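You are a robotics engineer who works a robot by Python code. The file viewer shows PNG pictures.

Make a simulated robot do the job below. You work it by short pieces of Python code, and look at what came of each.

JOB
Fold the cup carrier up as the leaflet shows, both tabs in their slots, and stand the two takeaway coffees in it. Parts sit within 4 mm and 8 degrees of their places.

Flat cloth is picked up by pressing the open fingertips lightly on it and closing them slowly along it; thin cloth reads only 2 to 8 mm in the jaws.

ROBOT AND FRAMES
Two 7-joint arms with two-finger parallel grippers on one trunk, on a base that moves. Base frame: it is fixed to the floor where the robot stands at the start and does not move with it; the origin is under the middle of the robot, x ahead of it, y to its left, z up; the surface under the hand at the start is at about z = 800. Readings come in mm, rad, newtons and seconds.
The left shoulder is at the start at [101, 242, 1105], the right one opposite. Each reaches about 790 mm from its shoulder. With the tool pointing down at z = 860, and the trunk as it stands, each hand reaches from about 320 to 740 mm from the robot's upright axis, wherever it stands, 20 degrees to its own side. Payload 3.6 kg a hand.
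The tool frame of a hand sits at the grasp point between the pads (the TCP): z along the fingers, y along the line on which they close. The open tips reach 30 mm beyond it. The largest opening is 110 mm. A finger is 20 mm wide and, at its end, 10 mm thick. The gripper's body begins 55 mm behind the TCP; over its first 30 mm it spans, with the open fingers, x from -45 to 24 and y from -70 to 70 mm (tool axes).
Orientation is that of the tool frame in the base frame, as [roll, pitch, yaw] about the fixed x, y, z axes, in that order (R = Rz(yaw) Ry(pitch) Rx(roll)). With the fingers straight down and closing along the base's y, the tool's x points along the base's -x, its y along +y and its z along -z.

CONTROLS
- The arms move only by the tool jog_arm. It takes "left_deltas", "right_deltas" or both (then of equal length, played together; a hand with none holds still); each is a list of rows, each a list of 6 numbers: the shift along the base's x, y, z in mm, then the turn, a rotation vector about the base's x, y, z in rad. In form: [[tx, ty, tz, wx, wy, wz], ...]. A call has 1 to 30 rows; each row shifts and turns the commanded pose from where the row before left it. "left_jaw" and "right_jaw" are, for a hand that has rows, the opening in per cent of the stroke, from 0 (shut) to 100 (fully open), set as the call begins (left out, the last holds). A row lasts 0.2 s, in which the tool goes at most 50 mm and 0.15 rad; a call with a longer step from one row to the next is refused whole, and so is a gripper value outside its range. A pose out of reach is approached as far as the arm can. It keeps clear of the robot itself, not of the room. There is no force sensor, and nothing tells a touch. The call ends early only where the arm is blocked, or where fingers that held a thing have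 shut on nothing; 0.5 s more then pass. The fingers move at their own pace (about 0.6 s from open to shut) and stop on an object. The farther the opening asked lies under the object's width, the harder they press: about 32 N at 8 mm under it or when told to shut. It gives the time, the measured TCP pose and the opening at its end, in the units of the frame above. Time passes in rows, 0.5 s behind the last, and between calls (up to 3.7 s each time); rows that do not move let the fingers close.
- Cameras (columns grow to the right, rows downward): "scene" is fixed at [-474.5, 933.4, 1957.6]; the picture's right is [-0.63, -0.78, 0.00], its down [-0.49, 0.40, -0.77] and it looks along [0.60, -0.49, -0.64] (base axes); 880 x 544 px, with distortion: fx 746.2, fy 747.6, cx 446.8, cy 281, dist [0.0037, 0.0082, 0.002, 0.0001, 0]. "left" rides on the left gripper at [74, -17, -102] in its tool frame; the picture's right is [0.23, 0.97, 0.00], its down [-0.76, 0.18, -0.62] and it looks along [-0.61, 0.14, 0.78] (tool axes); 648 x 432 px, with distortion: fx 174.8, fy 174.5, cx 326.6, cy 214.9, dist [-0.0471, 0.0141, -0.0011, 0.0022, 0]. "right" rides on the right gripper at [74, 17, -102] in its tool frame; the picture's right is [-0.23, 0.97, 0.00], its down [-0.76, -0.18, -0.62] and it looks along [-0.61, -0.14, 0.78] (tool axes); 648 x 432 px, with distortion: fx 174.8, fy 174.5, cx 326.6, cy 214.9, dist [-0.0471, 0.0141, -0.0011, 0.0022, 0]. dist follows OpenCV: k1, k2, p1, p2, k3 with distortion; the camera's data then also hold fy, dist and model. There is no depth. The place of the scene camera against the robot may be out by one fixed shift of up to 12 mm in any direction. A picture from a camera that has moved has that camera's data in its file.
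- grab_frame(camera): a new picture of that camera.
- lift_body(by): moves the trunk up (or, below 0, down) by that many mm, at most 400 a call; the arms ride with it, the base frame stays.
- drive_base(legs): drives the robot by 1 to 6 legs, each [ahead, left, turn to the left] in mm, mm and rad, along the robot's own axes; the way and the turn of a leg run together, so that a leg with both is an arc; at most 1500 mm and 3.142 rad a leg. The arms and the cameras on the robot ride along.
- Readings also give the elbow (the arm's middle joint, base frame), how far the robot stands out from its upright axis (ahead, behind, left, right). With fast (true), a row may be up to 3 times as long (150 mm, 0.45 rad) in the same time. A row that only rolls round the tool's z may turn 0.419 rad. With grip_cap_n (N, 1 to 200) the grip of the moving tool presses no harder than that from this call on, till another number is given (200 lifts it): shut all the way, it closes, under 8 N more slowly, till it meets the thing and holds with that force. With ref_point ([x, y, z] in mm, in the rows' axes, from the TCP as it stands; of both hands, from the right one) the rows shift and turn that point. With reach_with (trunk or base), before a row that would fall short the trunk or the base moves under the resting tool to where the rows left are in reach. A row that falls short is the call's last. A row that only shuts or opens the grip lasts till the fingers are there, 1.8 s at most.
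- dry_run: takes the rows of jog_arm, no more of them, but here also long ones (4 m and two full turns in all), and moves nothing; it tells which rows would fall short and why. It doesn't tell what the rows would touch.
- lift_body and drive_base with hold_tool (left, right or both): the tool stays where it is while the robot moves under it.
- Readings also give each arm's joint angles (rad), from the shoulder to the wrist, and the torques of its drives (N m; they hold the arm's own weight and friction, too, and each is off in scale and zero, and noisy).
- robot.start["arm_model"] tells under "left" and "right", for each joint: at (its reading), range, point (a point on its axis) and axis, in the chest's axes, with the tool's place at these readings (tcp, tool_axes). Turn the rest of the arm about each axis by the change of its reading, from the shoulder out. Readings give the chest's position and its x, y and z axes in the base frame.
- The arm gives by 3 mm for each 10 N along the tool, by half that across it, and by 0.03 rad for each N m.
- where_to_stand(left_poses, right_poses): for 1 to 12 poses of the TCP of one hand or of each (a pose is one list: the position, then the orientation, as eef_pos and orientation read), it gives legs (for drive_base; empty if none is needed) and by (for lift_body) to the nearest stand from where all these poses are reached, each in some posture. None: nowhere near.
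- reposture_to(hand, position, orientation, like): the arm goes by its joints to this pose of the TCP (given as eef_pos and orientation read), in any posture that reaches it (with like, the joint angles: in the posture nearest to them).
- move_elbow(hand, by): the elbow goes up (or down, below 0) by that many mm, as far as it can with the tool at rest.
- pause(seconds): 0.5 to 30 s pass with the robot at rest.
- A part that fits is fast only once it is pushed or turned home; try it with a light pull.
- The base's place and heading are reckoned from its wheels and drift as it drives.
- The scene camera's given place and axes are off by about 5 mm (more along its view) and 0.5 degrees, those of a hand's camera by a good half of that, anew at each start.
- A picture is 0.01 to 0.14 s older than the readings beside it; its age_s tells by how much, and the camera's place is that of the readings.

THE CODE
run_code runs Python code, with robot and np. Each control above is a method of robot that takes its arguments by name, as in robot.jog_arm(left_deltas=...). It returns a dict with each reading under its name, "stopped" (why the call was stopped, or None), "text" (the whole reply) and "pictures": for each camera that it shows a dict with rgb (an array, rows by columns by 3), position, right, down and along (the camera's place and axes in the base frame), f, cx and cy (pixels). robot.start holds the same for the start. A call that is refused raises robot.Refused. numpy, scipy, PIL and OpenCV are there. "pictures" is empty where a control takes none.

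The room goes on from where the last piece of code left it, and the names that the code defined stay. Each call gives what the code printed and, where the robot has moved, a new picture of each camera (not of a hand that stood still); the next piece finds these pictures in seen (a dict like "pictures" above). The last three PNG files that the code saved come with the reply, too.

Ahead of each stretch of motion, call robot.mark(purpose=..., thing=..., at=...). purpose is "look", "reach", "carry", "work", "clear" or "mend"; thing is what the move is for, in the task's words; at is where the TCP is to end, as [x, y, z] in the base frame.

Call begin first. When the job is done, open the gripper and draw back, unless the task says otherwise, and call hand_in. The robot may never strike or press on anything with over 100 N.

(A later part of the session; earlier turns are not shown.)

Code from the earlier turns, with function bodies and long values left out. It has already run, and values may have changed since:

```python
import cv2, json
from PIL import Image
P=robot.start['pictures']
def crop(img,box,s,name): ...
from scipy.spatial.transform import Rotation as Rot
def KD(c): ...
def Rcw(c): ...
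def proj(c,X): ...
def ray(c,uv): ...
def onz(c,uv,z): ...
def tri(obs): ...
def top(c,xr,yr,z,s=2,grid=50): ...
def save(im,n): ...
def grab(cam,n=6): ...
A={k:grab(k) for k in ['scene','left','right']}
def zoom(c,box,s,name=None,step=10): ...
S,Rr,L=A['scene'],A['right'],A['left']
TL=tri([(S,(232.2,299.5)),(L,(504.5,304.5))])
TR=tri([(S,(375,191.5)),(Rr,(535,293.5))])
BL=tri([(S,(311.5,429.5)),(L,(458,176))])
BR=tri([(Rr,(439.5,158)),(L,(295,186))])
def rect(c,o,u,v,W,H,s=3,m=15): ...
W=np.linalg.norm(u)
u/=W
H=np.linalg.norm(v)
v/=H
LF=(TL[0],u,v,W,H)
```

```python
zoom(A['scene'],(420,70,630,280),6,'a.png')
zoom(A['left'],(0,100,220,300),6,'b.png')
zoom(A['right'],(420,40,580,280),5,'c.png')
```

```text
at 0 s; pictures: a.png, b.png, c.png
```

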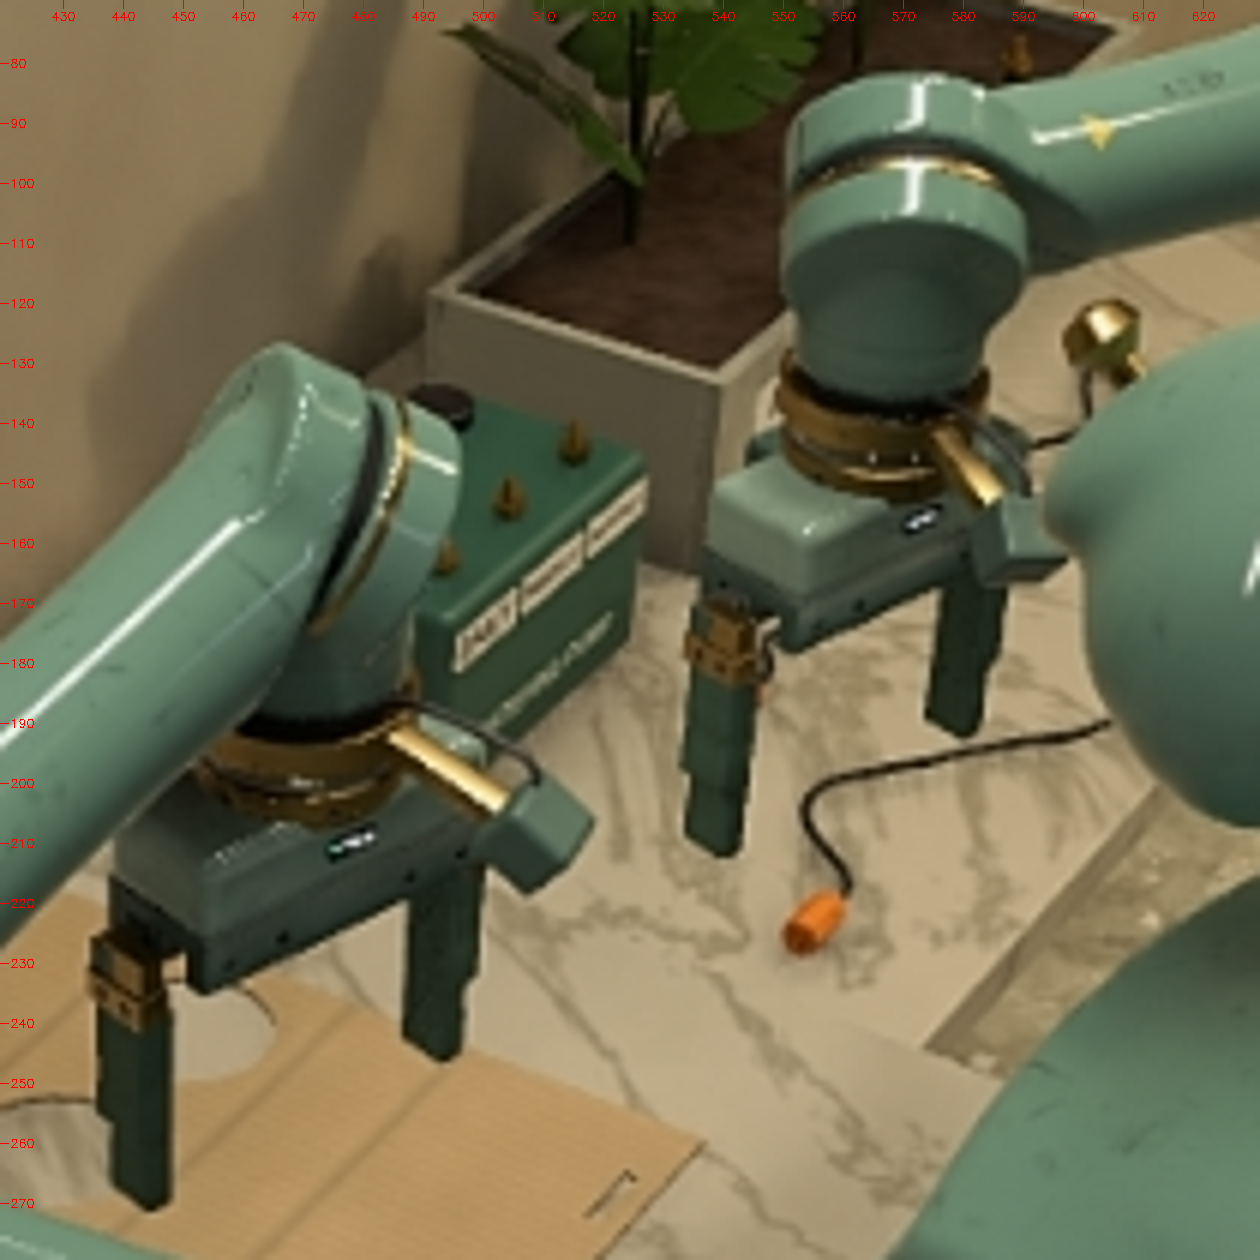

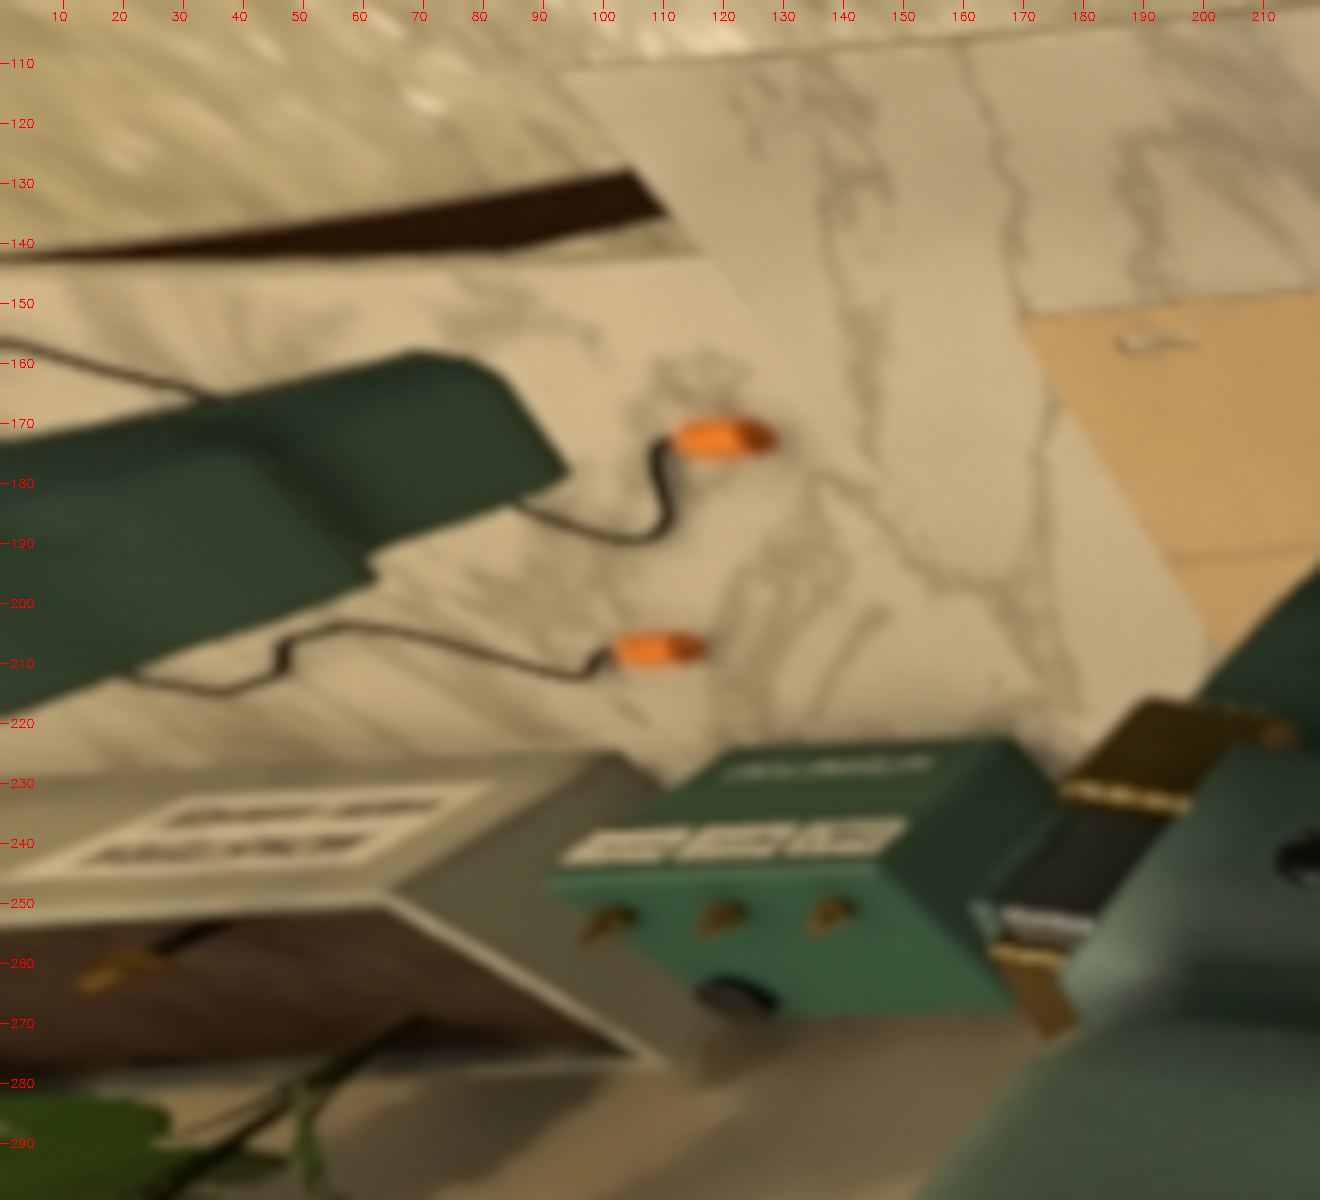

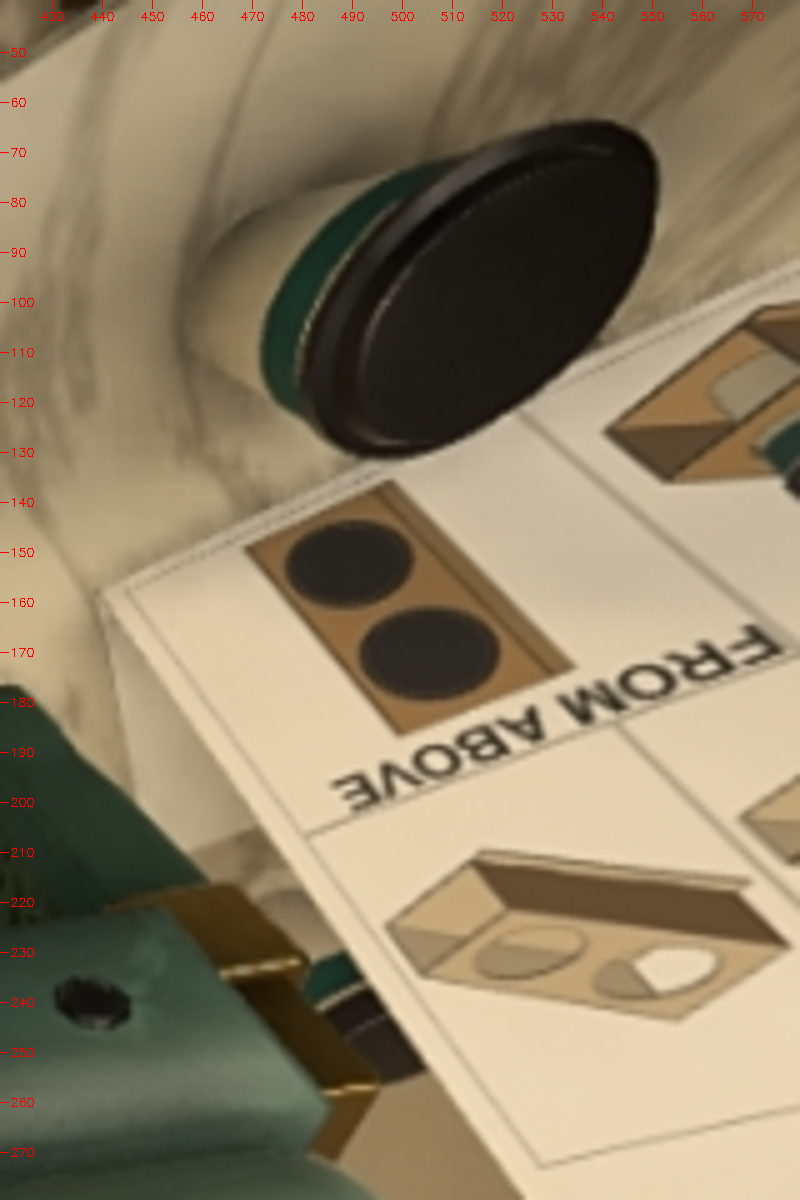

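```python
from scipy.optimize import least_squares
np.set_printoptions(precision=3,suppress=True,linewidth=160)
AM=robot.start['arm_model']
def fk(hand,q,cp,cA):
    m=AM[hand]; R=np.eye(3); t=np.zeros(3); pts=[]
    for i in range(7):
        p=np.array(m['point'][i]); a=np.array(m['axis'][i]); a=a/np.linalg.norm(a)
        pts.append(R@p+t)
        Ri=Rot.from_rotvec(a*(q[i]-m['at'][i])).as_matrix()
        t=R@(p-Ri@p)+t; R=R@Ri
    C=np.array(cA).T
    tcp=C@(R@np.array(m['tcp'])+t)+cp; Rt=C@R@np.array(m['tool_axes']).T
    return tcp,Rt,np.array(pts)@C.T+cp
st=robot.start
for h in ['left','right']:
    print(fk(h,st[h+'_joint angles'],np.array(st['chest position']),st['chest axes']))
for z in (790,800):
  for c,pts in ((Rr,[(306.7,177),(388.3,130.8),(330,209),(339,221.3),(362.5,224.7),(394.3,211.5),(328.6,171.3),(367.3,150),(439.5,158),(370,230.5),(409,219.3)]),(L,[(168.7,152.3),(252,144.5),(194,193),(271,204.5),(279,229.8),(167,222.5),(122,224.3),(92,111.5),(117,142),(128,172.5),(117,208),(295,186)])):
    X=onz(c,pts,z); th=np.radians(17.4); U=np.array([np.cos(th),np.sin(th),0]);V=np.array([-np.sin(th),np.cos(th),0])
    print(z,np.round(np.c_[X@U,X@V],1).tolist())
```

```text
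(array([ 362.167,  193.267, 1107.618]), array([[-1.   , -0.001, -0.001],
       [-0.001,  1.   ,  0.   ],
       [ 0.001,  0.   , -1.   ]]), array([[ 100.445,  172.9  , 1106.712],
       [ 100.445,  240.9  , 1106.705],
       [ 155.189,  312.461, 1132.181],
       [ 299.96 ,  460.857, 1206.743],
       [ 336.056,  380.367, 1246.18 ],
       [ 362.396,  193.179, 1297.605],
       [ 362.336,  193.233, 1242.589]]))
(array([ 399.912,  -93.272, 1095.385]), array([[-1.   , -0.001, -0.001],
       [-0.001,  1.   ,  0.   ],
       [ 0.001,  0.   , -1.   ]]), array([[ 100.423, -174.4  , 1106.649],
       [ 100.423, -242.5  , 1106.656],
       [ 169.165, -289.914, 1149.015],
       [ 342.228, -375.351, 1255.259],
       [ 377.559, -287.525, 1275.073],
       [ 400.15 ,  -93.308, 1285.395],
       [ 400.059,  -93.298, 1230.378]]))
790 [[437.2, -315.8], [436.0, -101.5], [555.1, -315.2], [609.8, -314.9], [659.3, -258.5], [659.1, -157.1], [452.2, -260.3], [451.8, -157.1], [556.3, -14.2], [694.7, -247.6], [711.8, -127.0]]
790 [[437.8, -313.1], [437.9, -99.5], [554.4, -312.3], [610.3, -100.1], [712.4, -101.2], [655.7, -467.5], [652.9, -630.1], [343.8, -422.1], [404.9, -423.0], [479.6, -459.1], [587.9, -589.2], [554.9, -18.1]]
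800 [[433.6, -312.3], [432.5, -103.3], [548.6, -311.7], [601.9, -311.3], [650.3, -256.3], [650.0, -157.5], [448.2, -258.1], [447.8, -157.4], [549.7, -18.0], [684.8, -245.7], [701.4, -128.1]]
800 [[435.2, -303.6], [435.4, -95.1], [549.1, -302.8], [603.6, -95.7], [703.3, -96.7], [648.0, -454.3], [645.2, -613.0], [343.5, -410.0], [403.1, -410.9], [476.1, -446.1], [581.8, -573.1], [549.5, -15.7]]
at 0 s; pictures: none, as the robot has not moved
```

```python
Z=np.array([0,0,1.])
def uvz(u,v,z=0): return u*U+v*V+z*Z
def Rtool(z,x):
    z=np.array(z,float);z/=np.linalg.norm(z);x=np.array(x,float);x-=z*(x@z);x/=np.linalg.norm(x);return np.c_[x,np.cross(z,x),z]
def pose(r,h): return np.array(r[h+'_eef_pos'],float),Rot.from_euler('xyz',r[h+'_orientation']).as_matrix()
class Car:
    def __init__(s,O,yaw,h1=54,lt=100,h2=54,w=210,t=3):
        s.O=np.array(O,float);s.yaw=yaw;s.a=np.array([np.cos(yaw),np.sin(yaw),0]);s.b=np.array([-np.sin(yaw),np.cos(yaw),0]);s.h1=h1;s.lt=lt;s.h2=h2;s.w=w;s.t=t
    def d(s,th): th=np.radians(th);return np.cos(th)*s.a+np.sin(th)*Z
    def p(s,a,b,z=0): return s.O+a*s.a+b*s.b+z*Z
    def loc(s,X): X=np.array(X)-s.O; return np.stack([X@s.a,X@s.b,X@Z],-1)
    def pinch(s,c1,c2,back=0):
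        n=s.d(c1+c2+90); c=s.O+s.h1*s.d(c1)+s.lt/2*s.d(c1+c2)
        return c+n*(30-s.t/2+back),Rtool(-n,-s.d(c1+c2))
    def hold(s,side,a=-42,e=43,ins=10,back=0,up=0):
        e=np.radians(e); o=side*s.b; z=-np.cos(e)*o-np.sin(e)*Z; x=np.sin(e)*o-np.cos(e)*Z
        c=s.p(a,side*(s.w/2-ins),s.t/2+up)
        return c-10*x-(30+back)*z,Rtool(z,x)
    def w2(s,c1,c2,c3,al=25,sd=23,ins=8,back=0):
        d=s.d(c1+c2+c3);al=np.radians(al);z=np.cos(al)*s.b+np.sin(al)*d
        return s.O+s.h1*s.d(c1)+s.lt*s.d(c1+c2)+sd*d+(-s.w/2+ins)*s.b-back*s.b,Rtool(z,-d)
def rows_of(p0,poses):
    out=[];p,R=p0
    for q,Q in poses:
        out.append(list(map(float,np.r_[q-p,Rot.from_matrix(Q@R.T).as_rotvec()])));p,R=q,Q
    return out
C0=Car(uvz(552,-205,796),np.radians(17.4)); C1=Car(uvz(520,-255,796),np.radians(5))
def seqs(C0,C1):
    Ls=[C0.pinch(0,0,120),C0.pinch(0,0),C1.pinch(0,0),C1.pinch(0,0),C1.pinch(25,3),C1.pinch(50,6),C1.pinch(75,8)]
    Rs=[C1.hold(-1,up=200,back=40),C1.hold(-1,up=200,back=40),C1.hold(-1,up=80,back=30)]+[C1.hold(-1)]*4
    Rs+=[C1.hold(-1,up=20,back=60),C1.w2(75,8,0,back=60),C1.w2(75,8,0)];Ls+=[Ls[-1]]*3
    Ls+=[C1.pinch(75,8,25),C1.hold(1,up=70),C1.hold(1)];Rs+=[Rs[-1]]*3
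    f=[C1.w2(90,8,0),C1.w2(90,30,5),C1.w2(90,50,20),C1.w2(90,65,40),C1.w2(90,78,62),C1.w2(90,86,80),C1.w2(90,90,90)]
    Rs+=f;Ls+=[Ls[-1]]*len(f)
    return Ls,Rs
Ls,Rs=seqs(C0,C1)
for sh in [(0,0),(90,-60),(60,-90),(80,-20)]:
    s3=np.r_[sh,0]
    r=robot.dry_run(left_deltas=rows_of(pose(st,'left'),[(p-s3,R) for p,R in Ls]),right_deltas=rows_of(pose(st,'right'),[(p-s3,R) for p,R in Rs]))
    print(sh,r['text'])
```

```text
(0, 0) left hand would fall short: row 1, 2, 3, 4, 5, 6, 7, 8, 9, 10, 11, 12, 13, 14, 15, 16, 17, 18, 19, 20 (row 1: joint 7 at its end (1 is at the shoulder); short by 35.0 mm and 0.017 rad; another posture of the arm reaches the last pose; with reach_with the robot looks for a place from which the rows are in reach)
right hand would fall short: row 1, 2, 3, 4, 5, 6, 7, 8, 9, 10, 11, 12, 13, 14, 15, 16, 17, 18, 19, 20 (row 1: joint 7 at its end (1 is at the shoulder); short by 122.0 mm and 1.134 rad; another posture of the arm reaches the last pose; with reach_with the robot looks for a place from which the rows are in reach)
(90, -60) left hand would fall short: row 6, 7, 8, 9, 10, 11, 12, 13, 14, 15, 16, 17, 18, 19, 20 (row 6: the arm would meet the other arm; short by 20.0 mm and 0.209 rad; another posture of the arm reaches the last pose; with reach_with the robot looks for a place from which the rows are in reach)
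right hand would fall short: row 1, 2, 3, 4, 5, 6, 7, 8, 9, 10, 11, 12, 13, 14, 15, 16, 17, 18, 19, 20 (row 1: joint 7 at its end (1 is at the shoulder); short by 54.0 mm and 0.977 rad; another posture of the arm reaches the last pose; with reach_with the robot looks for a place from which the rows are in reach)
(60, -90) left hand would fall short: row 7, 8, 9, 10, 11, 12, 13, 14, 15, 16, 17, 18, 19, 20 (row 7: joint 2, 5 at its end (1 is at the shoulder); short by 19.0 mm and 0.192 rad; another posture of the arm reaches the last pose; with reach_with the robot looks for a place from which the rows are in reach)
right hand would fall short: row 1, 2, 3, 4, 5, 6, 7, 8, 9, 10, 11, 12, 13, 14, 15, 16, 17, 18, 19, 20 (row 1: joint 7 at its end (1 is at the shoulder); short by 55.0 mm and 0.96 rad; another posture of the arm reaches the last pose; with reach_with the robot looks for a place from which the rows are in reach)
(80, -20) left hand would fall short: row 6, 7, 8, 9, 10, 11, 12, 13, 14, 15, 16, 17, 18, 19, 20 (row 6: the arm would meet the other arm; short by 31.0 mm and 0.314 rad; another posture of the arm reaches the last pose; with reach_with the robot looks for a place from which the rows are in reach)
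right hand would fall short: row 1, 2, 3, 4, 5, 6, 7, 8, 9, 10, 11, 12, 13, 14, 15, 16, 17, 18, 19, 20 (row 1: joint 7 at its end (1 is at the shoulder); short by 79.0 mm and 1.03 rad; another posture of the arm reaches the last pose; with reach_with the robot looks for a place from which the rows are in reach)
at 0 s; pictures: scene
```

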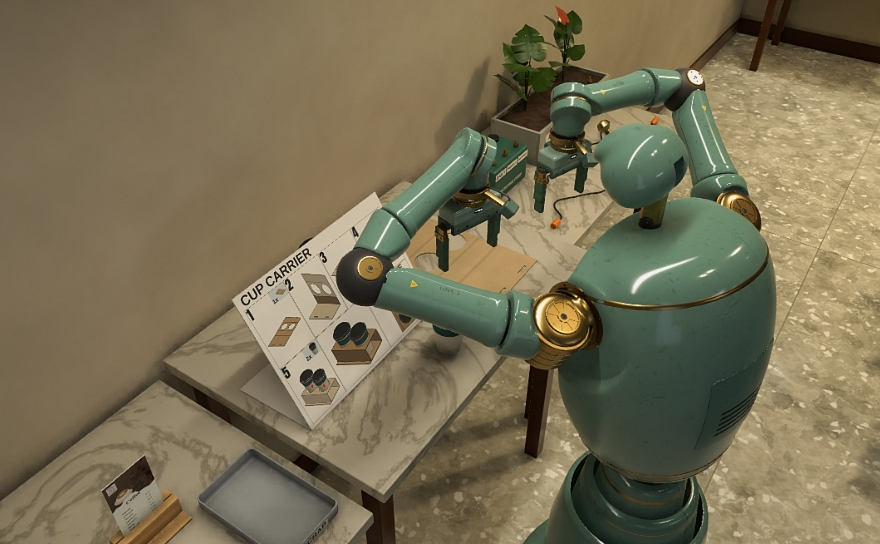

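```python
def roll(P_,deg): return P_[0],P_[1]@Rot.from_euler('z',deg,degrees=True).as_matrix()
def ik(hand,P_,q0,cp,cA,w=2.):
    lo,hi=np.array(AM[hand]['range']).T
    def f(q):
        t,R,_=fk(hand,q,cp,cA); return np.r_[t-P_[0],200*Rot.from_matrix(R@P_[1].T).as_rotvec(),w*(q-q0)]
    s=least_squares(f,np.clip(q0,lo+.031,hi-.031),bounds=(lo+.03,hi-.03),max_nfev=30); return s.x,np.linalg.norm(s.fun[:6])
def interp(P0,P1,n):
    rv=Rot.from_matrix(P1[1]@P0[1].T).as_rotvec()
    return [(P0[0]+(P1[0]-P0[0])*k/n,Rot.from_rotvec(rv*k/n).as_matrix()@P0[1]) for k in range(1,n+1)]
def track(hand,seq,r,verbose=True):
    q=np.array(r[hand+'_joint angles']);cp=np.array(r['chest position']);cA=r['chest axes'];cur=pose(r,hand)
    for i,P_ in enumerate(seq):
        for pp in interp(cur,P_,3): q,e=ik(hand,pp,q,cp,cA)
        cur=P_;pts=fk(hand,q,cp,cA)[2]
        print(i+1,np.round(q,2),round(e,1),'elbow',np.round(pts[3]),'wrist',np.round(pts[5]))
def sh_(seq,sh): return [(p-np.r_[sh,0],R) for p,R in seq]
def dry(L_=None,R_=None,r=None):
    kw={}
    if L_: kw['left_deltas']=rows_of(pose(r,'left'),L_)
    if R_: kw['right_deltas']=rows_of(pose(r,'right'),R_)
    return robot.dry_run(**kw)['text']
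fold=[(90,8,0),(90,30,5),(90,50,20),(90,65,40),(90,78,62),(90,86,80),(90,90,90)]
Ra=[roll(C1.hold(-1,up=100,back=40),180),roll(C1.hold(-1),180),roll(C1.hold(-1,up=80,back=60,e=20),90),C1.w2(75,8,0,back=60),C1.w2(75,8,0)]+[C1.w2(*c) for c in fold]
print(Ra[2][1][:,0])
La=[C0.pinch(0,0,120),C0.pinch(0,0),C1.pinch(0,0),C1.pinch(25,3),C1.pinch(50,6),C1.pinch(65,8),C1.pinch(65,8,25),C1.hold(1,up=70),C1.hold(1)]
Lb=[roll(C0.pinch(0,0,180),-90)]+[roll(x,180) for x in [C0.pinch(0,0,80),C0.pinch(0,0),C1.pinch(0,0),C1.pinch(25,3),C1.pinch(50,6),C1.pinch(82,8),C1.pinch(82,8,25),C1.hold(1,up=70),C1.hold(1)]]
for sh in [(90,-60),(70,-90)]:
    print(sh,'R',dry(R_=sh_(Ra,sh),r=st));print('La',dry(L_=sh_(La,sh),r=st));print('Lb',dry(L_=sh_(Lb,sh),r=st))
track('right',sh_(Ra,(90,-60)),st);track('left',sh_(La,(90,-60)),st);track('left',sh_(Lb,(90,-60)),st)
```

```text
[-0.996 -0.087 -0.   ]
(90, -60) R right hand would fall short: row 3, 4, 5, 6, 7, 8, 9 (row 3: joint 7 at its end (1 is at the shoulder); short by 15.0 mm and 0.209 rad; another posture of the arm reaches the last pose; with reach_with the robot looks for a place from which the rows are in reach)
La left hand would fall short: row 5, 6, 7, 8, 9 (row 5: the arm would meet the other arm; short by 37.0 mm and 0.367 rad; another posture of the arm reaches the last pose; with reach_with the robot looks for a place from which the rows are in reach)
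Lb left hand would fall short: row 6, 7, 8, 9, 10 (row 6: the arm would meet the other arm; short by 36.0 mm and 0.367 rad; another posture of the arm reaches the last pose; with reach_with the robot looks for a place from which the rows are in reach)
(70, -90) R right hand would fall short: row 3, 4, 5, 6, 7, 8, 9 (row 3: joint 7 at its end (1 is at the shoulder); short by 11.0 mm and 0.157 rad; another posture of the arm reaches the last pose; with reach_with the robot looks for a place from which the rows are in reach)
La left hand would fall short: row 7, 8, 9 (row 7: joint 2, 5 at its end (1 is at the shoulder); short by 19.0 mm and 0.017 rad; another posture of the arm reaches the last pose; with reach_with the robot looks for a place from which the rows are in reach)
Lb left hand would fall short: row 7, 8, 9, 10 (row 7: joint 2, 5 at its end (1 is at the shoulder); short by 33.0 mm and 0.314 rad; another posture of the arm reaches the last pose; with reach_with the robot looks for a place from which the rows are in reach)
1 [ 1.69  1.13 -1.53  2.01 -1.3   1.18 -1.3 ] 0.0 elbow [ 259. -512. 1091.] wrist [ 465. -309. 1082.]
2 [ 1.45  1.   -1.63  1.91 -1.37  0.9  -1.34] 0.0 elbow [ 281. -489. 1039.] wrist [ 462. -280.  955.]
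3 [ 0.58  0.91 -0.31  1.96 -1.57  1.48 -2.97] 36.2 elbow [ 195. -484.  931.] wrist [ 449. -367. 1005.]
4 [ 1.2   0.9  -1.37  1.42 -2.43 -1.52 -1.51] 0.1 elbow [ 283. -468.  990.] wrist [ 530. -354.  891.]
5 [ 1.21  0.82 -1.39  1.5  -2.49 -1.33 -1.65] 0.0 elbow [ 298. -450.  980.] wrist [ 525. -294.  891.]
6 [ 1.15  0.88 -1.35  1.62 -2.55 -1.39 -1.86] 0.0 elbow [ 281. -465.  979.] wrist [ 500. -297.  892.]
7 [ 1.1   0.9  -1.3   1.66 -2.69 -1.53 -2.17] 0.0 elbow [ 271. -469.  973.] wrist [ 489. -297.  890.]
8 [ 1.22  0.93 -1.47  1.7  -2.83 -1.58 -2.72] 0.0 elbow [ 277. -475.  994.] wrist [ 483. -298.  895.]
9 [ 1.25  0.83 -1.47  1.5  -2.83 -1.91 -2.97] 61.1 elbow [ 300. -452.  987.] wrist [ 522. -297.  886.]
10 [ 0.6   0.47 -0.3   1.52 -2.83 -2.83 -2.44] 105.4 elbow [ 230. -376.  855.] wrist [ 513. -321.  882.]
11 [ 0.62  0.5  -0.32  1.42 -2.83 -2.83 -2.96] 142.0 elbow [ 232. -383.  859.] wrist [ 518. -340.  864.]
12 [ 0.53  0.47 -0.16  1.55 -2.83 -2.83 -2.97] 162.9 elbow [ 212. -380.  848.] wrist [ 498. -354.  884.]
1 [ 1.86  0.22 -1.57  1.19 -2.16  1.95 -2.5 ] 0.0 elbow [ 411.  282. 1125.] wrist [ 597.   61. 1134.]
2 [ 1.63  0.2  -1.59  1.14 -2.24  1.74 -2.43] 0.0 elbow [ 407.  275. 1053.] wrist [ 597.   61. 1014.]
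3 [ 1.63 -0.02 -1.62  0.97 -2.21  1.73 -2.59] 0.0 elbow [ 407.  205. 1055.] wrist [ 586.  -19. 1014.]
4 [ 1.73  0.12 -1.71  1.57 -2.66  1.72 -2.05] 0.0 elbow [ 412.  251. 1080.] wrist [ 473.  -29. 1035.]
5 [ 2.13 -0.12 -2.21  1.89 -2.83  1.7  -1.3 ] 0.0 elbow [ 396.  179. 1190.] wrist [ 364.  -38. 1001.]
6 [ 2.29 -0.37 -2.36  1.97 -2.83  1.81 -1.03] 18.9 elbow [ 360.  109. 1221.] wrist [321. -43. 978.]
7 [ 2.31 -0.37 -2.3   2.03 -2.83  1.89 -1.05] 21.1 elbow [ 357.  107. 1228.] wrist [298. -44. 988.]
8 [ 2.32  0.65 -2.54  2.24 -1.83  0.01 -2.97] 14.8 elbow [ 337.  416. 1216.] wrist [ 402.  211. 1022.]
9 [ 2.1   0.63 -2.51  2.08 -2.83 -0.07 -2.07] 0.0 elbow [ 358.  411. 1161.] wrist [419. 217. 955.]
1 [ 1.87  0.2  -1.39  1.15 -2.37  2.23 -1.1 ] 0.0 elbow [ 411.  274. 1136.] wrist [ 597.   61. 1194.]
2 [ 1.52  0.17 -1.13  1.2  -2.82  2.3   0.38] 0.0 elbow [ 404.  268. 1034.] wrist [ 597.   61. 1094.]
3 [ 1.38  0.15 -1.13  1.14 -2.83  2.11  0.44] 0.0 elbow [391. 262. 990.] wrist [ 597.   61. 1014.]
4 [ 1.41 -0.06 -1.18  0.97 -2.81  2.06  0.32] 0.0 elbow [ 392.  196. 1001.] wrist [ 586.  -19. 1014.]
5 [ 1.61  0.13 -1.57  1.57 -2.83  1.85  0.96] 0.0 elbow [ 408.  253. 1048.] wrist [ 473.  -29. 1035.]
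6 [ 2.13 -0.12 -2.21  1.89 -2.83  1.7   1.84] 0.0 elbow [ 396.  179. 1190.] wrist [ 364.  -38. 1001.]
7 [ 2.34 -0.37 -2.3   2.04 -2.83  1.94  2.08] 78.3 elbow [ 353.  107. 1235.] wrist [300. -42. 993.]
8 [ 2.35 -0.37 -2.25  2.1  -2.83  1.99  2.07] 83.7 elbow [ 351.  107. 1238.] wrist [ 278.  -40. 1000.]
9 [ 0.87  0.75 -0.76  2.18 -2.15  1.44 -0.83] 0.0 elbow [263. 440. 927.] wrist [ 419.  217. 1025.]
10 [ 0.74  0.74 -0.81  2.08 -2.18  1.3  -0.94] 0.0 elbow [237. 436. 903.] wrist [419. 217. 955.]
at 0 s; pictures: scene
```

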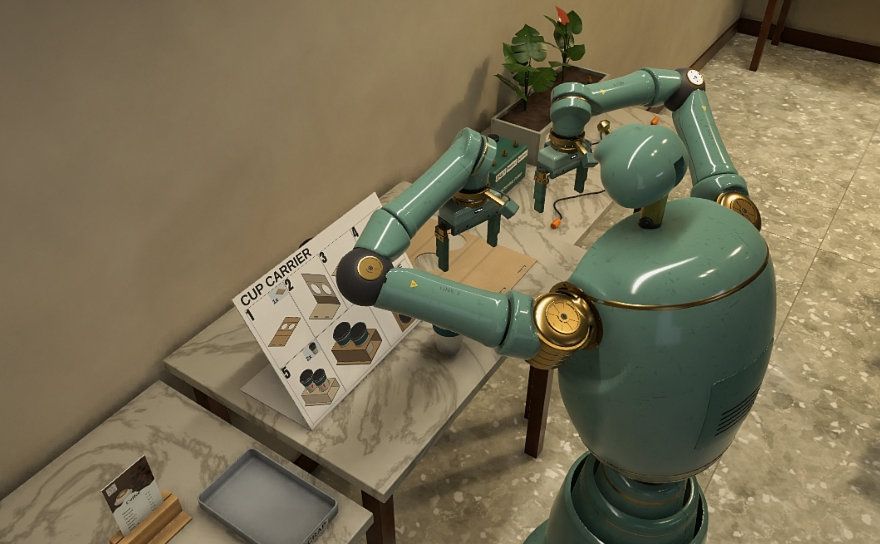

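```python
def shb(seq,b):
    Rz=Rot.from_euler('z',-b[2],degrees=True).as_matrix(); dz=b[3] if len(b)>3 else 0
    return [(Rz@(p-np.r_[b[0],b[1],dz]),Rz@R) for p,R in seq]
def full(C0,C1,c1=70,up=False):
    rr=(lambda x:roll(x,180)) if up else (lambda x:x)
    La=[roll(C0.pinch(0,0,180),-90 if up else 0)]+[rr(x) for x in [C0.pinch(0,0,80),C0.pinch(0,0),C1.pinch(0,0),C1.pinch(0,0),C1.pinch(25,3),C1.pinch(50,6),C1.pinch(c1,8)]]
    Ra=[roll(C1.hold(-1,up=100,back=40),180)]*4+[roll(C1.hold(-1),180)]*4
    Ra+=[roll(C1.hold(-1,up=80,back=60,e=20),-90),C1.w2(c1,8,0,back=60),C1.w2(c1,8,0)];La+=[La[-1]]*3
    La+=[rr(x) for x in [C1.pinch(c1,8,25),C1.hold(1,up=70),C1.hold(1)]];Ra+=[Ra[-1]]*3
    Ra+=[C1.w2(*c) for c in fold];La+=[La[-1]]*len(fold)
    return La,Ra
for b in [(80,-130,0),(80,-180,0),(100,-130,10),(100,-180,17),(80,-100,0,-80)]:
  for up in (False,True):
    La,Ra=full(C0,C1,70,up)
    print(b,up,dry(shb(La,b),shb(Ra,b),st))
La,Ra=full(C0,C1,70,False)
track('right',shb(Ra,(90,-160,5)),st);track('left',shb(La,(90,-160,5))[:14],st)
```

```text
(80, -130, 0) False left hand would fall short: row 8, 9, 10, 11, 12, 13, 14, 15, 16, 17, 18, 19, 20, 21 (row 8: joint 3, 5 at its end (1 is at the shoulder); short by 16.0 mm and 0.157 rad; another posture of the arm reaches the last pose; with reach_with the robot looks for a place from which the rows are in reach)
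(80, -130, 0) True left hand would fall short: row 8, 9, 10, 11, 12, 13, 14, 15, 16, 17, 18, 19, 20, 21 (row 8: joint 2, 3, 5 at its end (1 is at the shoulder); short by 13.0 mm and 0.14 rad; another posture of the arm reaches the last pose; with reach_with the robot looks for a place from which the rows are in reach)
(80, -180, 0) False left hand would fall short: row 8, 9, 10, 11, 12, 13, 14, 15, 16, 17, 18, 19, 20, 21 (row 8: joint 3, 5 at its end (1 is at the shoulder); short by 39.0 mm and 0.384 rad; another posture of the arm reaches the last pose; with reach_with the robot looks for a place from which the rows are in reach)
(80, -180, 0) True left hand would fall short: row 8, 9, 10, 11, 12, 13, 14, 15, 16, 17, 18, 19, 20, 21 (row 8: joint 3, 5 at its end (1 is at the shoulder); short by 37.0 mm and 0.384 rad; another posture of the arm reaches the last pose; with reach_with the robot looks for a place from which the rows are in reach)
(100, -130, 10) False left hand would fall short: row 8, 9, 10, 11, 12, 13, 14, 15, 16, 17, 18, 19, 20, 21 (row 8: joint 2, 5 at its end (1 is at the shoulder); short by 21.0 mm and 0.209 rad; another posture of the arm reaches the last pose; with reach_with the robot looks for a place from which the rows are in reach)
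(100, -130, 10) True left hand would fall short: row 8, 9, 10, 11, 12, 13, 14, 15, 16, 17, 18, 19, 20, 21 (row 8: joint 2, 5 at its end (1 is at the shoulder); short by 20.0 mm and 0.192 rad; another posture of the arm reaches the last pose; with reach_with the robot looks for a place from which the rows are in reach)
(100, -180, 17) False left hand would fall short: row 8, 9, 10, 11, 12, 13, 14, 15, 16, 17, 18, 19, 20, 21 (row 8: joint 2, 5 at its end (1 is at the shoulder); short by 26.0 mm and 0.262 rad; another posture of the arm reaches the last pose; with reach_with the robot looks for a place from which the rows are in reach)
(100, -180, 17) True left hand would fall short: row 8, 9, 10, 11, 12, 13, 14, 15, 16, 17, 18, 19, 20, 21 (row 8: joint 2, 5 at its end (1 is at the shoulder); short by 26.0 mm and 0.262 rad; another posture of the arm reaches the last pose; with reach_with the robot looks for a place from which the rows are in reach)
(80, -100, 0, -80) False left hand would fall short: row 13, 14, 15, 16, 17, 18, 19, 20, 21 (row 13: joint 2, 5 at its end (1 is at the shoulder); short by 100.0 mm and 1.449 rad; another posture of the arm reaches the last pose; with reach_with the robot looks for a place from which the rows are in reach)
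(80, -100, 0, -80) True left hand would fall short: row 13, 14, 15, 16, 17, 18, 19, 20, 21 (row 13: joint 2, 5 at its end (1 is at the shoulder); short by 99.0 mm and 1.449 rad; another posture of the arm reaches the last pose; with reach_with the robot looks for a place from which the rows are in reach)
1 [ 1.63  1.01 -1.45  2.12 -1.49  1.03 -0.91] 0.0 elbow [ 288. -492. 1078.] wrist [ 445. -248. 1082.]
2 [ 1.63  1.01 -1.45  2.12 -1.49  1.03 -0.91] 0.0 elbow [ 288. -492. 1078.] wrist [ 445. -248. 1082.]
3 [ 1.63  1.01 -1.45  2.12 -1.49  1.03 -0.91] 0.0 elbow [ 288. -492. 1078.] wrist [ 445. -248. 1082.]
4 [ 1.63  1.01 -1.45  2.12 -1.49  1.03 -0.91] 0.0 elbow [ 288. -492. 1078.] wrist [ 445. -248. 1082.]
5 [ 1.39  0.88 -1.58  1.99 -1.64  0.78 -0.91] 0.0 elbow [ 304. -464. 1019.] wrist [ 445. -219.  955.]
6 [ 1.39  0.88 -1.58  1.99 -1.64  0.78 -0.91] 0.0 elbow [ 304. -464. 1019.] wrist [ 445. -219.  955.]
7 [ 1.39  0.88 -1.58  1.99 -1.64  0.78 -0.91] 0.0 elbow [ 304. -464. 1019.] wrist [ 445. -219.  955.]
8 [ 1.39  0.88 -1.58  1.99 -1.64  0.78 -0.91] 0.0 elbow [ 304. -464. 1019.] wrist [ 445. -219.  955.]
9 [ 1.31  1.16 -1.4   1.99 -0.84  0.84 -0.08] 0.0 elbow [ 236. -517. 1041.] wrist [ 445. -325.  983.]
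10 [ 1.21  0.85 -1.42  1.54  0.04  1.22  0.76] 0.0 elbow [ 292. -458.  985.] wrist [ 514. -299.  888.]
11 [ 1.21  0.73 -1.42  1.56  0.1   1.06  0.75] 0.0 elbow [ 312. -429.  971.] wrist [ 514. -239.  888.]
12 [ 1.21  0.73 -1.42  1.56  0.1   1.06  0.75] 0.0 elbow [ 312. -429.  971.] wrist [ 514. -239.  888.]
13 [ 1.21  0.73 -1.42  1.56  0.1   1.06  0.75] 0.0 elbow [ 312. -429.  971.] wrist [ 514. -239.  888.]
14 [ 1.21  0.73 -1.42  1.56  0.1   1.06  0.75] 0.0 elbow [ 312. -429.  971.] wrist [ 514. -239.  888.]
15 [ 1.14  0.8  -1.36  1.72 -0.05  1.11  0.46] 0.0 elbow [ 292. -446.  965.] wrist [ 481. -239.  892.]
16 [ 1.09  0.81 -1.34  1.76 -0.3   1.22  0.1 ] 0.0 elbow [ 284. -450.  960.] wrist [ 470. -239.  890.]
17 [ 1.09  0.83 -1.32  1.79 -0.61  1.27 -0.32] 0.0 elbow [ 281. -453.  960.] wrist [ 464. -239.  895.]
18 [ 1.09  0.86 -1.32  1.87 -0.87  1.17 -0.67] 0.0 elbow [ 275. -461.  966.] wrist [ 452. -239.  907.]
19 [ 1.06  0.91 -1.32  1.98 -1.11  0.95 -0.95] 0.0 elbow [ 263. -472.  969.] wrist [ 426. -239.  915.]
20 [ 1.02  0.95 -1.32  2.07 -1.3   0.73 -1.12] 0.0 elbow [ 251. -480.  969.] wrist [ 401. -239.  913.]
21 [ 0.99  0.97 -1.33  2.1  -1.4   0.59 -1.21] 0.0 elbow [ 244. -484.  967.] wrist [ 387. -239.  907.]
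1 [ 1.99  0.31 -1.6   1.17 -2.1   2.05 -2.75] 0.0 elbow [ 402.  307. 1163.] wrist [ 609.  108. 1194.]
2 [ 1.79  0.33 -1.59  1.22 -2.17  1.87 -2.63] 0.0 elbow [ 405.  313. 1103.] wrist [ 609.  108. 1094.]
3 [ 1.64  0.3  -1.6   1.16 -2.21  1.73 -2.59] 0.0 elbow [ 403.  306. 1056.] wrist [ 609.  108. 1014.]
4 [ 1.64  0.13 -1.63  1.1  -2.2   1.73 -2.68] 0.0 elbow [ 410.  251. 1056.] wrist [ 591.   30. 1014.]
5 [ 1.64  0.13 -1.63  1.1  -2.2   1.73 -2.68] 0.0 elbow [ 410.  251. 1056.] wrist [ 591.   30. 1014.]
6 [ 1.7   0.31 -1.67  1.71 -2.68  1.67 -2.16] 0.0 elbow [ 405.  307. 1073.] wrist [ 477.   30. 1035.]
7 [ 2.31 -0.09 -2.42  2.07 -2.83  1.43 -1.02] 0.1 elbow [ 381.  195. 1239.] wrist [ 368.   30. 1001.]
8 [ 2.41 -0.37 -2.48  2.14 -2.83  1.72 -0.83] 38.7 elbow [ 346.  111. 1252.] wrist [316.  10. 982.]
9 [ 2.41 -0.37 -2.48  2.14 -2.83  1.72 -0.83] 38.7 elbow [ 346.  111. 1252.] wrist [316.  10. 982.]
10 [ 2.41 -0.37 -2.48  2.14 -2.83  1.72 -0.83] 38.7 elbow [ 346.  111. 1252.] wrist [316.  10. 982.]
11 [ 2.41 -0.37 -2.48  2.14 -2.83  1.72 -0.83] 38.7 elbow [ 346.  111. 1252.] wrist [316.  10. 982.]
12 [ 2.44 -0.37 -2.42  2.22 -2.83  1.8  -0.84] 39.8 elbow [ 341.  110. 1258.] wrist [292.  12. 990.]
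13 [ 2.29  0.85 -2.54  2.27 -2.09  0.11 -2.97] 53.0 elbow [ 304.  464. 1188.] wrist [ 391.  252. 1012.]
14 [ 2.08  0.81 -2.54  2.13 -2.17  0.   -2.97] 40.4 elbow [ 325.  455. 1147.] wrist [402. 261. 947.]
at 0 s; pictures: scene
```

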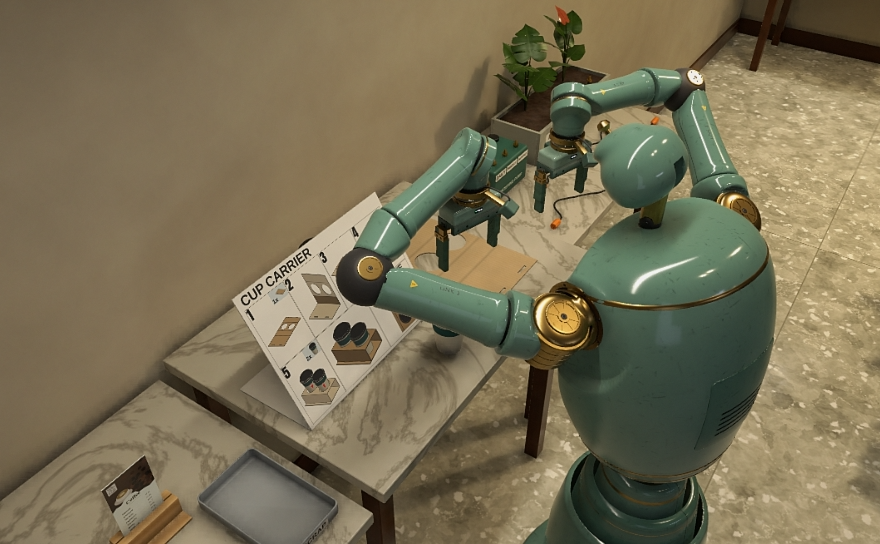

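```python
def track(hand,seq,r,q=None):
    cp=np.array(r['chest position']);cA=r['chest axes']
    if q is None: q=np.array(r[hand+'_joint angles']);cur=pose(r,hand)
    else:
        q,e=ik(hand,seq[0],np.array(q),cp,cA);cur=seq[0]
    out=[]
    for i,P_ in enumerate(seq):
        if i and P_ is seq[i-1]: continue
        for pp in interp(cur,P_,3): q,e=ik(hand,pp,q,cp,cA)
        cur=P_;pts=fk(hand,q,cp,cA)[2];out.append(q)
        print(i+1,np.round(q,2),round(e,1),'elbow',np.round(pts[3]),'wrist',np.round(pts[5]))
    return out
for b in [(100,-100,0),(110,-60,5)]:
  for up in (False,True):
    La,Ra=full(C0,C1,78,up); print(b,up)
    qs=track('left',shb(La,b)[1:14],st,q=[1.7,0.3,-1.4,1.2,0,-1.9,2.5 if up else -0.4])
# cups
def cupfit(obs,z):
    pass
for z in (880,890,900,910):
    a=onz(Rr,[(551,75),(538,63.5),(514,70),(481,113),(485,127),(498,131),(525,120),(546,96),(492,88)],z);b_=onz(L,[(298.6,162),(321,139),(321,183.7),(342.5,161),(305,146),(305,177)],z)
    for X in (a,b_):
        s=least_squares(lambda p:np.linalg.norm(X[:,:2]-p[:2],axis=1)-p[2],np.r_[X[:,:2].mean(0),40]);print(z,s.x)
print(onz(Rr,[(468,220),(474,217.5)],795), tri([(Rr,(505,250)),(S,(308,249))]))
```

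```text
(100, -100, 0) False
1 [ 1.1  -0.37  0.04  1.27  0.94 -2.83  1.65] 38.1 elbow [342. 129. 941.] wrist [ 597.   98. 1075.]
2 [ 0.97 -0.34  0.    1.29  0.94 -2.78  1.63] 0.0 elbow [320. 136. 909.] wrist [ 587.  101. 1014.]
3 [ 1.   -0.37 -0.22  1.17  1.01 -2.68  1.58] 0.0 elbow [322. 122. 920.] wrist [ 576.   21. 1014.]
4 [ 1.   -0.37 -0.22  1.17  1.01 -2.68  1.58] 0.0 elbow [322. 122. 920.] wrist [ 576.   21. 1014.]
5 [ 0.8  -0.2  -0.58  1.72  0.81 -2.49  1.59] 0.0 elbow [284. 162. 865.] wrist [ 463.   11. 1035.]
6 [ 0.76  0.05 -0.98  2.04  0.41 -2.24  1.73] 0.0 elbow [273. 232. 845.] wrist [ 354.    2. 1001.]
7 [ 0.8   0.2  -1.44  2.07 -0.17 -2.16  2.01] 0.0 elbow [271. 276. 846.] wrist [270.  -6. 914.]
8 [ 0.8   0.2  -1.44  2.07 -0.17 -2.16  2.01] 0.0 elbow [271. 276. 846.] wrist [270.  -6. 914.]
9 [ 0.8   0.2  -1.44  2.07 -0.17 -2.16  2.01] 0.0 elbow [271. 276. 846.] wrist [270.  -6. 914.]
10 [ 0.8   0.2  -1.44  2.07 -0.17 -2.16  2.01] 0.0 elbow [271. 276. 846.] wrist [270.  -6. 914.]
11 [ 0.75  0.19 -1.47  2.12 -0.21 -2.22  2.01] 0.0 elbow [258. 271. 838.] wrist [245.  -8. 916.]
12 [ 1.39  1.09 -1.39  2.22  1.92 -0.91 -0.28] 0.1 elbow [ 259.  504. 1043.] wrist [ 409.  257. 1025.]
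13 [ 1.23  1.04 -1.45  2.12  1.8  -0.79 -0.43] 0.0 elbow [ 256.  496. 1012.] wrist [409. 257. 955.]
(100, -100, 0) True
1 [ 2.21 -0.37  2.54  1.28 -1.51 -1.41  2.97] 119.6 elbow [ 382.  143. 1203.] wrist [ 614.  246. 1064.]
2 [ 2.02 -0.37  2.54  1.18 -1.52 -1.28  2.97] 106.5 elbow [ 395.  143. 1148.] wrist [617. 229. 983.]
3 [ 1.88 -0.37  2.54  0.85 -1.51 -1.41  2.97] 140.3 elbow [ 398.  143. 1107.] wrist [649. 171. 964.]
4 [ 1.88 -0.37  2.54  0.85 -1.51 -1.41  2.97] 140.3 elbow [ 398.  143. 1107.] wrist [649. 171. 964.]
5 [ 1.96 -0.37  2.54  0.84 -1.52 -1.35  2.97] 190.3 elbow [ 397.  143. 1131.] wrist [ 660.  169. 1011.]
6 [ 2.01 -0.37  2.54  0.81 -1.52 -1.29  2.97] 271.5 elbow [ 396.  143. 1145.] wrist [ 666.  164. 1044.]
7 [ 2.1  -0.37  2.54  2.36  0.66 -2.83  1.73] 254.7 elbow [ 391.  143. 1171.] wrist [325. 329. 958.]
8 [ 2.1  -0.37  2.54  2.36  0.66 -2.83  1.73] 254.7 elbow [ 391.  143. 1171.] wrist [325. 329. 958.]
9 [ 2.1  -0.37  2.54  2.36  0.66 -2.83  1.73] 254.7 elbow [ 391.  143. 1171.] wrist [325. 329. 958.]
10 [ 2.1  -0.37  2.54  2.36  0.66 -2.83  1.73] 254.7 elbow [ 391.  143. 1171.] wrist [325. 329. 958.]
11 [ 2.16 -0.37  2.54  2.48  0.57 -2.83  1.69] 256.9 elbow [ 387.  143. 1188.] wrist [299. 325. 981.]
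12 [ 2.27 -0.37  2.54  2.11 -0.84 -2.05  0.8 ] 60.8 elbow [ 376.  143. 1220.] wrist [ 421.  327. 1001.]
13 [ 2.04 -0.37  2.54  1.97 -0.72 -2.02  0.74] 56.9 elbow [ 394.  143. 1155.] wrist [426. 321. 929.]
(110, -60, 5) False
1 [ 1.61  0.09 -1.3   1.17  2.04 -2.15  1.99] 0.0 elbow [ 410.  241. 1057.] wrist [ 580.   10. 1094.]
2 [ 1.46  0.07 -1.31  1.11  1.82 -1.98  1.86] 0.0 elbow [ 399.  235. 1011.] wrist [ 580.   10. 1014.]
3 [ 1.47 -0.15 -1.32  0.92  1.78 -1.96  1.67] 0.0 elbow [ 391.  165. 1017.] wrist [ 562.  -68. 1014.]
4 [ 1.47 -0.15 -1.32  0.92  1.78 -1.96  1.67] 0.0 elbow [ 391.  165. 1017.] wrist [ 562.  -68. 1014.]
5 [ 1.5   0.01 -1.46  1.54  1.43 -1.98  2.11] 0.0 elbow [ 400.  217. 1017.] wrist [ 449.  -68. 1035.]
6 [ 1.47  0.01 -1.64  1.86  1.11 -2.3   2.56] 0.0 elbow [ 395.  216. 1004.] wrist [ 340.  -68. 1001.]
7 [ 1.26 -0.04 -1.85  1.91  0.71 -2.76  2.85] 0.0 elbow [363. 199. 940.] wrist [255. -68. 914.]
8 [ 1.26 -0.04 -1.85  1.91  0.71 -2.76  2.85] 0.0 elbow [363. 199. 940.] wrist [255. -68. 914.]
9 [ 1.26 -0.04 -1.85  1.91  0.71 -2.76  2.85] 0.0 elbow [363. 199. 940.] wrist [255. -68. 914.]
10 [ 1.26 -0.04 -1.85  1.91  0.71 -2.76  2.85] 0.0 elbow [363. 199. 940.] wrist [255. -68. 914.]
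11 [ 1.15 -0.05 -1.81  1.95  0.63 -2.83  2.79] 0.0 elbow [343. 198. 913.] wrist [230. -68. 916.]
12 [ 2.28  0.57 -2.45  2.17 -0.38  0.14  1.81] 0.1 elbow [ 354.  392. 1212.] wrist [ 416.  181. 1025.]
13 [ 2.05  0.55 -2.44  2.08 -0.43  0.06  1.74] 0.0 elbow [ 373.  388. 1153.] wrist [416. 181. 955.]
(110, -60, 5) True
1 [ 0.59 -0.37  0.04  1.72  0.47 -1.64  2.97] 255.2 elbow [231. 129. 845.] wrist [498. 144. 956.]
2 [ 0.62 -0.37  0.14  1.47  0.52 -1.54  2.97] 228.2 elbow [238. 132. 847.] wrist [524. 148. 890.]
3 [ 0.57 -0.37 -0.08  1.44  0.57 -1.48  2.97] 225.4 elbow [226. 126. 844.] wrist [508.  81. 887.]
4 [ 0.57 -0.37 -0.08  1.44  0.57 -1.48  2.97] 225.4 elbow [226. 126. 844.] wrist [508.  81. 887.]
5 [ 0.21 -0.37 -0.3   1.91  0.33 -1.15  2.97] 177.7 elbow [124. 120. 819.] wrist [395.  68. 907.]
6 [-0.03 -0.37 -0.47  2.1   0.06 -0.8   2.97] 123.2 elbow [ 52. 115. 824.] wrist [319.  48. 912.]
7 [-0.27 -0.37 -0.59  2.11 -0.31 -0.25  2.97] 73.3 elbow [-13. 113. 844.] wrist [257.  20. 888.]
8 [-0.27 -0.37 -0.59  2.11 -0.31 -0.25  2.97] 73.3 elbow [-13. 113. 844.] wrist [257.  20. 888.]
9 [-0.27 -0.37 -0.59  2.11 -0.31 -0.25  2.97] 73.3 elbow [-13. 113. 844.] wrist [257.  20. 888.]
10 [-0.27 -0.37 -0.59  2.11 -0.31 -0.25  2.97] 73.3 elbow [-13. 113. 844.] wrist [257.  20. 888.]
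11 [-0.37 -0.37 -0.64  2.16 -0.38 -0.22  2.97] 71.1 elbow [-40. 111. 858.] wrist [231.  18. 893.]
12 [ 1.63  0.84 -1.67  2.17  1.82 -0.76  2.97] 0.8 elbow [ 327.  454. 1066.] wrist [ 417.  182. 1024.]
13 [ 1.48  0.8  -1.72  2.08  1.68 -0.66  2.87] 0.0 elbow [ 324.  446. 1028.] wrist [416. 181. 955.]
880 [419.075 200.371  44.157]
880 [420.567 197.774  43.852]
890 [416.21  191.618  42.76 ]
890 [416.578 197.206  42.518]
900 [413.346 182.865  41.364]
900 [412.589 196.638  41.184]
910 [410.481 174.112  39.967]
910 [408.599 196.071  39.851]
[[758.076 269.584 795.   ]
 [751.565 285.227 795.   ]] (array([794.902, 310.34 , 905.292]), [array([1. , 3.8]), array([1.4, 4.1])])
at 0 s; pictures: none, as the robot has not moved
```

```python
C1=Car(uvz(520,-268,796),np.radians(4))
def full(C0,C1,c1=56,c2=6):
    La=[C0.pinch(0,0,180),C0.pinch(0,0,80),C0.pinch(0,0),C1.pinch(0,0),C1.pinch(0,0),C1.pinch(20,3),C1.pinch(40,5),C1.pinch(c1,c2)]
    Ra=[roll(C1.hold(-1,up=100,back=40,e=45),180)]*4+[roll(C1.hold(-1,e=45),180)]*4
    k=dict(al=22,sd=22)
    Ra+=[roll(C1.hold(-1,up=80,back=60,e=20),-90),C1.w2(c1,c2,0,back=60,**k),C1.w2(c1,c2,0,**k)];La+=[La[-1]]*3
    La+=[C1.pinch(c1,c2,25),(C1.p(-45,90,130),Rtool(C1.d(-65)-0.4*C1.b,-C1.a-C1.b)),roll(C1.hold(1,up=50,e=42),180),roll(C1.hold(1,e=42),180)];Ra+=[Ra[-1]]*4
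    Ra+=[C1.w2(*c,**k) for c in fold];La+=[La[-1]]*len(fold)
    return La,Ra
for b in [(90,-110,0),(80,-130,0),(70,-150,0),(100,-130,4)]:
  for c1 in (56,62):
    La,Ra=full(C0,C1,c1)
    print(b,c1,dry(shb(La,b),shb(Ra,b),st))
La,Ra=full(C0,C1,56)
_=track('left',shb(La,(80,-130,0))[:15],st)
```

```text
(90, -110, 0) 56 every row is in reach
(90, -110, 0) 62 every row is in reach
(80, -130, 0) 56 every row is in reach
(80, -130, 0) 62 every row is in reach
(70, -150, 0) 56 every row is in reach
(70, -150, 0) 62 left hand would fall short: row 8, 9, 10, 11 (row 8: joint 3, 5 at its end (1 is at the shoulder); short by 7.0 mm and 0.07 rad; another posture of the arm reaches the last pose; with reach_with the robot looks for a place from which the rows are in reach)
(100, -130, 4) 56 every row is in reach
(100, -130, 4) 62 every row is in reach
1 [ 1.98  0.37 -1.59  1.22 -2.12  2.06 -2.68] 0.0 elbow [ 397.  327. 1161.] wrist [ 607.  131. 1194.]
2 [ 1.78  0.39 -1.59  1.26 -2.18  1.88 -2.56] 0.0 elbow [ 400.  332. 1102.] wrist [ 607.  131. 1094.]
3 [ 1.63  0.37 -1.59  1.21 -2.22  1.73 -2.52] 0.0 elbow [ 398.  326. 1056.] wrist [ 607.  131. 1014.]
4 [ 1.64  0.12 -1.62  1.06 -2.21  1.73 -2.66] 0.0 elbow [ 410.  251. 1056.] wrist [ 600.   37. 1014.]
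5 [ 1.64  0.12 -1.62  1.06 -2.21  1.73 -2.66] 0.0 elbow [ 410.  251. 1056.] wrist [ 600.   37. 1014.]
6 [ 1.69  0.28 -1.66  1.58 -2.58  1.67 -2.2 ] 0.0 elbow [ 406.  299. 1071.] wrist [ 508.   31. 1035.]
7 [ 1.96  0.23 -2.03  1.91 -2.83  1.61 -1.63] 0.0 elbow [ 408.  285. 1145.] wrist [ 419.   24. 1021.]
8 [ 2.34 -0.22 -2.48  2.06 -2.83  1.53 -0.89] 0.0 elbow [ 369.  156. 1243.] wrist [357.  20. 988.]
9 [ 2.34 -0.22 -2.49  2.06 -2.83  1.53 -0.89] 0.0 elbow [ 369.  156. 1243.] wrist [357.  20. 987.]
10 [ 2.34 -0.22 -2.49  2.06 -2.83  1.53 -0.89] 0.0 elbow [ 369.  156. 1243.] wrist [357.  20. 987.]
11 [ 2.34 -0.22 -2.49  2.06 -2.83  1.53 -0.89] 0.0 elbow [ 369.  156. 1243.] wrist [357.  20. 987.]
12 [ 2.39 -0.23 -2.44  2.14 -2.81  1.58 -0.88] 0.0 elbow [ 361.  150. 1256.] wrist [335.  18. 999.]
13 [ 2.28  0.78 -2.18  2.4  -2.35  0.96 -0.7 ] 0.0 elbow [ 320.  443. 1203.] wrist [ 366.  182. 1086.]
14 [ 1.79  1.06 -1.93  2.08 -1.28  0.66 -1.05] 0.0 elbow [ 276.  500. 1096.] wrist [ 437.  278. 1002.]
15 [ 1.67  1.02 -1.94  2.01 -1.27  0.57 -1.12] 0.0 elbow [ 284.  493. 1072.] wrist [437. 278. 952.]
at 0 s; pictures: scene
```

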